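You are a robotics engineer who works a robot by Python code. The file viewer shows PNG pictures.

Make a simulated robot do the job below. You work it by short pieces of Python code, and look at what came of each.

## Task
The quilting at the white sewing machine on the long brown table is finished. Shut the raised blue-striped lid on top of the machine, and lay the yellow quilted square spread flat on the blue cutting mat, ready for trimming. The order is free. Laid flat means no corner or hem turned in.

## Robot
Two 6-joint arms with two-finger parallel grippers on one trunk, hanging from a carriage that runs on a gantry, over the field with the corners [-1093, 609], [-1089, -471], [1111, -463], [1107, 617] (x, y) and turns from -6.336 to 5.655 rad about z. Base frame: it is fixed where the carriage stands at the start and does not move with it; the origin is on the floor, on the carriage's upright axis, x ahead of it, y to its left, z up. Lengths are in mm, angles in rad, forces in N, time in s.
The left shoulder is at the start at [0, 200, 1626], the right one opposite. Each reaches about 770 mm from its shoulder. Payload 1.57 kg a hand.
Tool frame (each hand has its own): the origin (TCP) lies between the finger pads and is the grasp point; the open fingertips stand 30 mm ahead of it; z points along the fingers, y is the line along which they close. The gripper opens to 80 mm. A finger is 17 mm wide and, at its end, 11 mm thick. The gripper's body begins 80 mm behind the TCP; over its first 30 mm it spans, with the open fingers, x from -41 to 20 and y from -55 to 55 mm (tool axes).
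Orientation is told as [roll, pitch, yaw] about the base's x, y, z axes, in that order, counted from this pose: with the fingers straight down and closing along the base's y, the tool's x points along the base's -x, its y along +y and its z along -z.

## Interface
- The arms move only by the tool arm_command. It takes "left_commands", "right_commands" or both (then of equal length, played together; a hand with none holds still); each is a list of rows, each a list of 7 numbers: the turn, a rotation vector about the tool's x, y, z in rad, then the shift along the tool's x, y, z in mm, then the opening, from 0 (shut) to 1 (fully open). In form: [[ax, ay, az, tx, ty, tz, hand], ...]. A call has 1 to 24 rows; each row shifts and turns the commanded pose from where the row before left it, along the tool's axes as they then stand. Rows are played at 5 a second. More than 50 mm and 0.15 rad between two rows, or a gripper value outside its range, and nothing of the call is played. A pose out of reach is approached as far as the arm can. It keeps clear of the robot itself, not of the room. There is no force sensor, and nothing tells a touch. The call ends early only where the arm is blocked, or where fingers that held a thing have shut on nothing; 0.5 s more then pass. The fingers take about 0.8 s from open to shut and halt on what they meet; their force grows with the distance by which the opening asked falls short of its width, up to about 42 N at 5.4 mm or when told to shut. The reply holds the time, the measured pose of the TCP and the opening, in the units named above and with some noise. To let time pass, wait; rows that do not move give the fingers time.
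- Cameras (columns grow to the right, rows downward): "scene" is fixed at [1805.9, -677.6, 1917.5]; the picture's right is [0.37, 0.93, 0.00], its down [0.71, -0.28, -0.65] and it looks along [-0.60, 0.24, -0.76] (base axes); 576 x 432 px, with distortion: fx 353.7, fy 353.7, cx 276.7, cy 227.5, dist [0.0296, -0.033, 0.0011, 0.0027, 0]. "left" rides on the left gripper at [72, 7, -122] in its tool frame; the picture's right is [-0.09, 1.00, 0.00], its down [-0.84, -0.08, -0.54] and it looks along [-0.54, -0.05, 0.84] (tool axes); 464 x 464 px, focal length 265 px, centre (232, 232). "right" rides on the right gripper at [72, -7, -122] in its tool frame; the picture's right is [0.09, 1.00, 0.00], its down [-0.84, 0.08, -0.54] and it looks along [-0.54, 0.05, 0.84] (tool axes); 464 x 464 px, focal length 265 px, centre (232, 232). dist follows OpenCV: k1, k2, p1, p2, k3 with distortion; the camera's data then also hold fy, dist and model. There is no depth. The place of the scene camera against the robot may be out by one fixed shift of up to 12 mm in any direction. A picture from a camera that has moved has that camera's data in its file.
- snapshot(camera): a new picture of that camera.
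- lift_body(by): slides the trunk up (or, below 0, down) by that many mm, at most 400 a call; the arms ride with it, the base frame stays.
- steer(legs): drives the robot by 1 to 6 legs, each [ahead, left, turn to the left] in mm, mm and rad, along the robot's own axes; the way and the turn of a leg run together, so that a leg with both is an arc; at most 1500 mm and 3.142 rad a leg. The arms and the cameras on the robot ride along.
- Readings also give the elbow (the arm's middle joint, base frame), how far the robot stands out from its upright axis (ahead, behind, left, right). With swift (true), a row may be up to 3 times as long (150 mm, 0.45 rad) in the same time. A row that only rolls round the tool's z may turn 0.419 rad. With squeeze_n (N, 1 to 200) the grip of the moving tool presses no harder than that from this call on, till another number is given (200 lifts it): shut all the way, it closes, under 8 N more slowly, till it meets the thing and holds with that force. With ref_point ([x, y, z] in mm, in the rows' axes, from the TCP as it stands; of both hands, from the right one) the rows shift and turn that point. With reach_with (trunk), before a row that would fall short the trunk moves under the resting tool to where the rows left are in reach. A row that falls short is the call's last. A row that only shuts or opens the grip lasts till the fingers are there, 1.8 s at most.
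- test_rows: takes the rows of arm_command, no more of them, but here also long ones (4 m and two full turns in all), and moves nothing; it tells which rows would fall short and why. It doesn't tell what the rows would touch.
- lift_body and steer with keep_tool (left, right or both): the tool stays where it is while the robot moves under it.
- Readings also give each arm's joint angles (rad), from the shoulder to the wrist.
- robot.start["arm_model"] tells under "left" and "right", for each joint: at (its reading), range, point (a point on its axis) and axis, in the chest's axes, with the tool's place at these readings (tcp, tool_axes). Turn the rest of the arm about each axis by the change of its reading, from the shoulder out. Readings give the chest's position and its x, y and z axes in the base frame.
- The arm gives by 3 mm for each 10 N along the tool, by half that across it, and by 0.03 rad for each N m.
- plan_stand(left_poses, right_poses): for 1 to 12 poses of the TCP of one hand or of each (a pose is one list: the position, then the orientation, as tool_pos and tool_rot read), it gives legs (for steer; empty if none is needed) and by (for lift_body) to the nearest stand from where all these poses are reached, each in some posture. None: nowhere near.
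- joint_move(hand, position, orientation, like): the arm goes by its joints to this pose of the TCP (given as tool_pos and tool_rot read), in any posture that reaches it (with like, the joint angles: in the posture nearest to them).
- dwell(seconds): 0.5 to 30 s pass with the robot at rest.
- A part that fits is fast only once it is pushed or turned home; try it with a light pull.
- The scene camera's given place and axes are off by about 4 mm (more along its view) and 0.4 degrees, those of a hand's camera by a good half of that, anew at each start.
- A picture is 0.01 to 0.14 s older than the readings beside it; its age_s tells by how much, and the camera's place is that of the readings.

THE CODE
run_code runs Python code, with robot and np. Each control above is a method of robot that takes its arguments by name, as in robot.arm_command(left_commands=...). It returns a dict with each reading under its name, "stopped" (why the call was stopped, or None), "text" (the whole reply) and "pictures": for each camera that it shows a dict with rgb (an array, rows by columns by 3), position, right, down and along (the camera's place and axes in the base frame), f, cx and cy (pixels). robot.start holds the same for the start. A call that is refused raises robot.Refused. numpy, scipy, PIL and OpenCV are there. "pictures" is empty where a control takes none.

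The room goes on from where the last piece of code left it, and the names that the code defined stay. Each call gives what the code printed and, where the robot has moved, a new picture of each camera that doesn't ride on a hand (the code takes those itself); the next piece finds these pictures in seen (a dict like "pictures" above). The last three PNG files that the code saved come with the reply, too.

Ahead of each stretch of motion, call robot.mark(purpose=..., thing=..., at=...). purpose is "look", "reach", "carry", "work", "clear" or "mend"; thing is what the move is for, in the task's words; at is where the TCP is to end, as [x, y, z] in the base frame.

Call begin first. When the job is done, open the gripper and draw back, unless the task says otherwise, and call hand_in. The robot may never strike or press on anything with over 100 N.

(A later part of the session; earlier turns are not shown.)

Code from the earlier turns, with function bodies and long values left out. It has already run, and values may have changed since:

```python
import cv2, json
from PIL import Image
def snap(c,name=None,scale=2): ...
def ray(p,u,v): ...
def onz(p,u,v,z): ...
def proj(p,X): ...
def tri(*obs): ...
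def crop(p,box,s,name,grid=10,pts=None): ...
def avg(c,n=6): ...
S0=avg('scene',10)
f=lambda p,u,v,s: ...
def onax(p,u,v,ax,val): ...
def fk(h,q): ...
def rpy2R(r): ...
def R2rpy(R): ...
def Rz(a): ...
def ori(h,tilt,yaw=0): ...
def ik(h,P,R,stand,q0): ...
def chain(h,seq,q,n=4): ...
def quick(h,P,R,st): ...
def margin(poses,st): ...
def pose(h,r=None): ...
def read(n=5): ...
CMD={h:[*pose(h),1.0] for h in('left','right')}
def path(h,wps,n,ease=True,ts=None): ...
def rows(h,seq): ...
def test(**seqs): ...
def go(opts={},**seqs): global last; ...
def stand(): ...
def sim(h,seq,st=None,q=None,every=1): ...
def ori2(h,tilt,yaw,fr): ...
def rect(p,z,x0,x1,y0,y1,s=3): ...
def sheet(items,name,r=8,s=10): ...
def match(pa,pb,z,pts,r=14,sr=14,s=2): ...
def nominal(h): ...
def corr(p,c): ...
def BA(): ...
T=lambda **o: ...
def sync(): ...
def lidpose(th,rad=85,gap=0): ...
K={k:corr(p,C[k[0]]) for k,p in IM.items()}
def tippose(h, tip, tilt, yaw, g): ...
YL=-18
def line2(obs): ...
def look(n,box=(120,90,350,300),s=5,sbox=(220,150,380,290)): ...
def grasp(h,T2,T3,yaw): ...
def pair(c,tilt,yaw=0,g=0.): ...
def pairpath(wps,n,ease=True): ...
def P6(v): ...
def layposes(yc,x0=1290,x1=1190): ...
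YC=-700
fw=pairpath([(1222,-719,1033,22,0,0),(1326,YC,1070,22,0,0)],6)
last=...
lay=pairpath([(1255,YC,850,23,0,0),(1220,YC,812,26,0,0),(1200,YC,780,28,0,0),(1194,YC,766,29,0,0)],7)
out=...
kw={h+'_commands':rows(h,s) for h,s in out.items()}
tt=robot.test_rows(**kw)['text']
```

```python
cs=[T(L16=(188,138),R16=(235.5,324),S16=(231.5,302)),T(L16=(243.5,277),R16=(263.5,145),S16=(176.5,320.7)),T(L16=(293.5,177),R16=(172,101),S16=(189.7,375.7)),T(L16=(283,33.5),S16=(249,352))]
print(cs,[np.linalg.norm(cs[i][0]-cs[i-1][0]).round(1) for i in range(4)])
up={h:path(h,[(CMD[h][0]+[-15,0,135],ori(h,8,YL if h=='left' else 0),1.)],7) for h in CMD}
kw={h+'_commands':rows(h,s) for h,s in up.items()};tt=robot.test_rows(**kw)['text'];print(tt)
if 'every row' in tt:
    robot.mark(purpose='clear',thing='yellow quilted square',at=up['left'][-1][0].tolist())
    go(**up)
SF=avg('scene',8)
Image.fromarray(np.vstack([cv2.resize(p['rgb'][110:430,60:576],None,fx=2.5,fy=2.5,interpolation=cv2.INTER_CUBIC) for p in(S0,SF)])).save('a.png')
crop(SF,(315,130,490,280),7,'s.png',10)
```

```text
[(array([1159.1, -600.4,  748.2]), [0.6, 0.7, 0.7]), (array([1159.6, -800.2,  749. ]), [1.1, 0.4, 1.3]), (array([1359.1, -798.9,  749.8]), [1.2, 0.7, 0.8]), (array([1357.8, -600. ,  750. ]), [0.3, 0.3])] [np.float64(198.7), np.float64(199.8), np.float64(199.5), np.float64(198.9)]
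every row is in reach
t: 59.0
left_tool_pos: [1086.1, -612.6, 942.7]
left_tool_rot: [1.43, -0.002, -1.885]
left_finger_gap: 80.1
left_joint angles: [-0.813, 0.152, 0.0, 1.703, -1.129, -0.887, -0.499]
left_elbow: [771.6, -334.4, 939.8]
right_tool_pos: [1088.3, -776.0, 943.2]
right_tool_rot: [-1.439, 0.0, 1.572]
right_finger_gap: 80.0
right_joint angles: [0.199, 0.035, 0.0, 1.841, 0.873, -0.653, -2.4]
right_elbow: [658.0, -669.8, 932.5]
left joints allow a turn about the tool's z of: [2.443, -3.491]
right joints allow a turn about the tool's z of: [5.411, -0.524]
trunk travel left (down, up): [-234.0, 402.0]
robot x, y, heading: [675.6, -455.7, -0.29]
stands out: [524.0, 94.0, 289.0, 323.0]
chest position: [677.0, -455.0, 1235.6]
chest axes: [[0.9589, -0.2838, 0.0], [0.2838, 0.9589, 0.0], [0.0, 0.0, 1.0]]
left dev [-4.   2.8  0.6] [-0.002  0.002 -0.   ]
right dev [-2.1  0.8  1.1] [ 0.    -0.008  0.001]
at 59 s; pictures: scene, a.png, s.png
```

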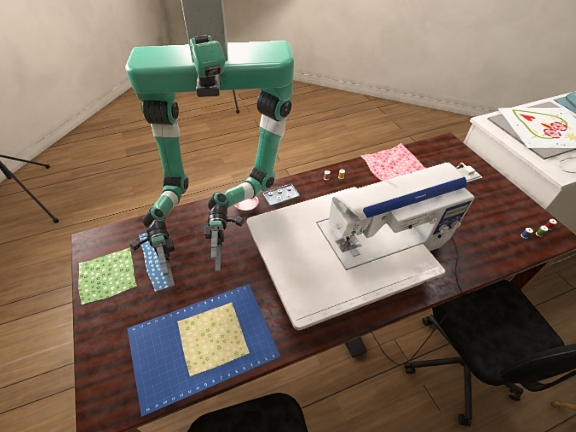

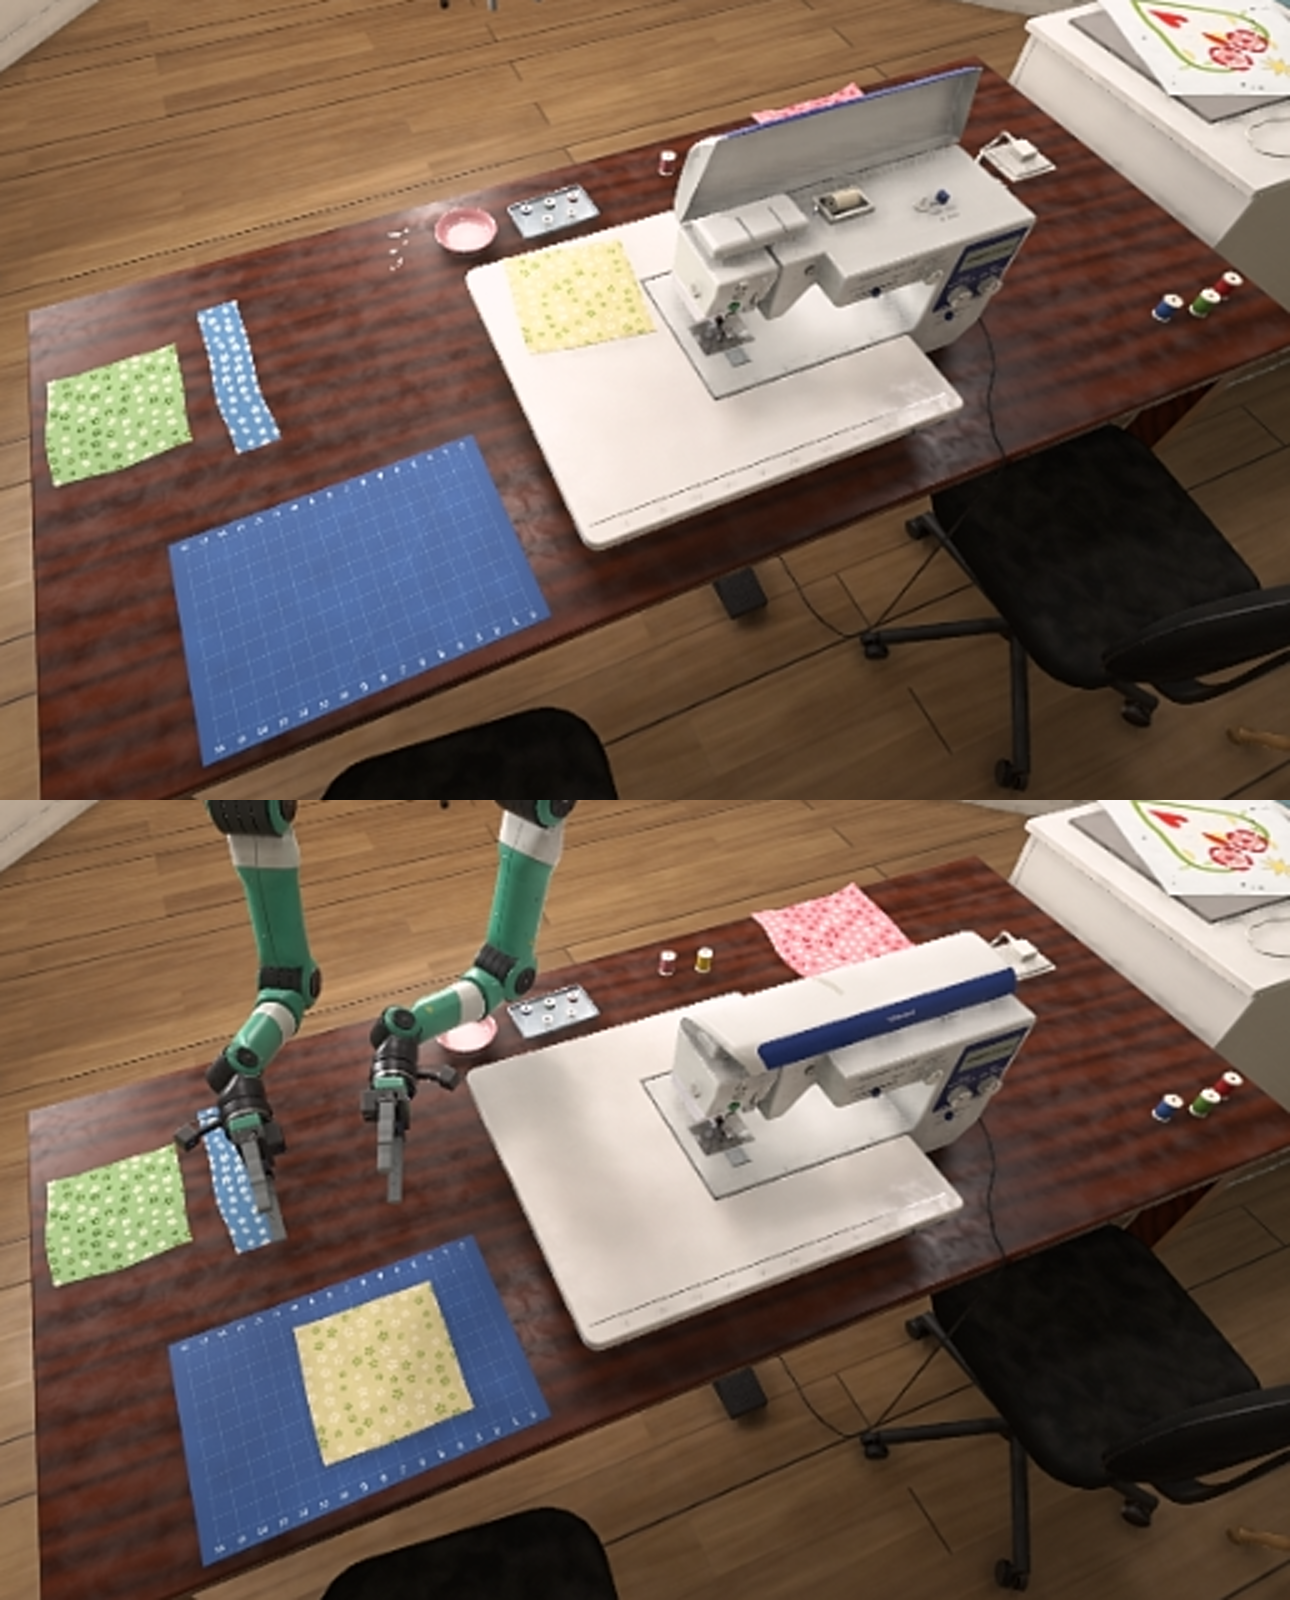

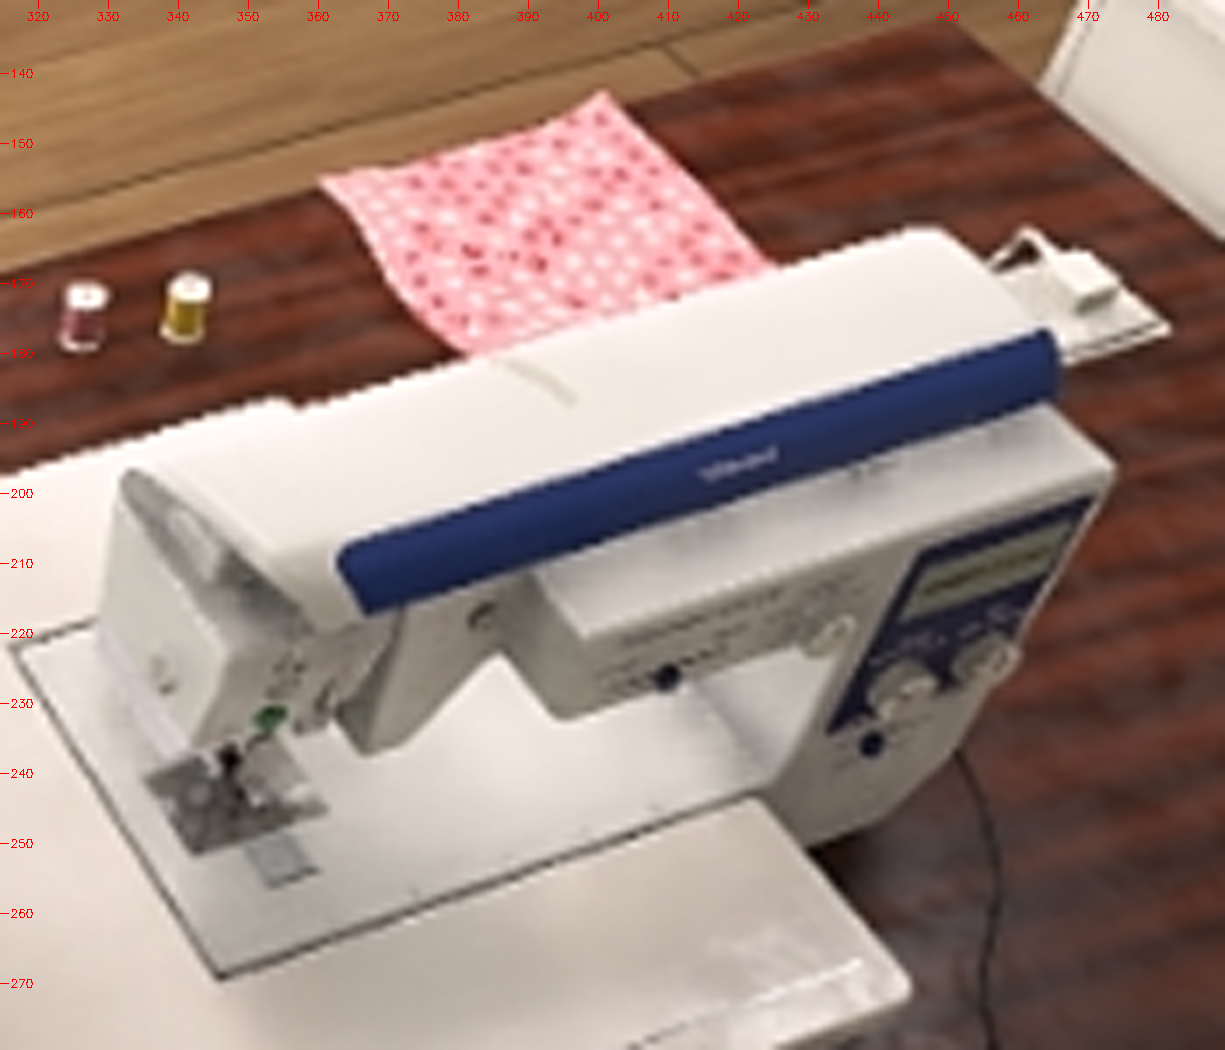

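Request:
hand_in()

```text
Handed in.
```

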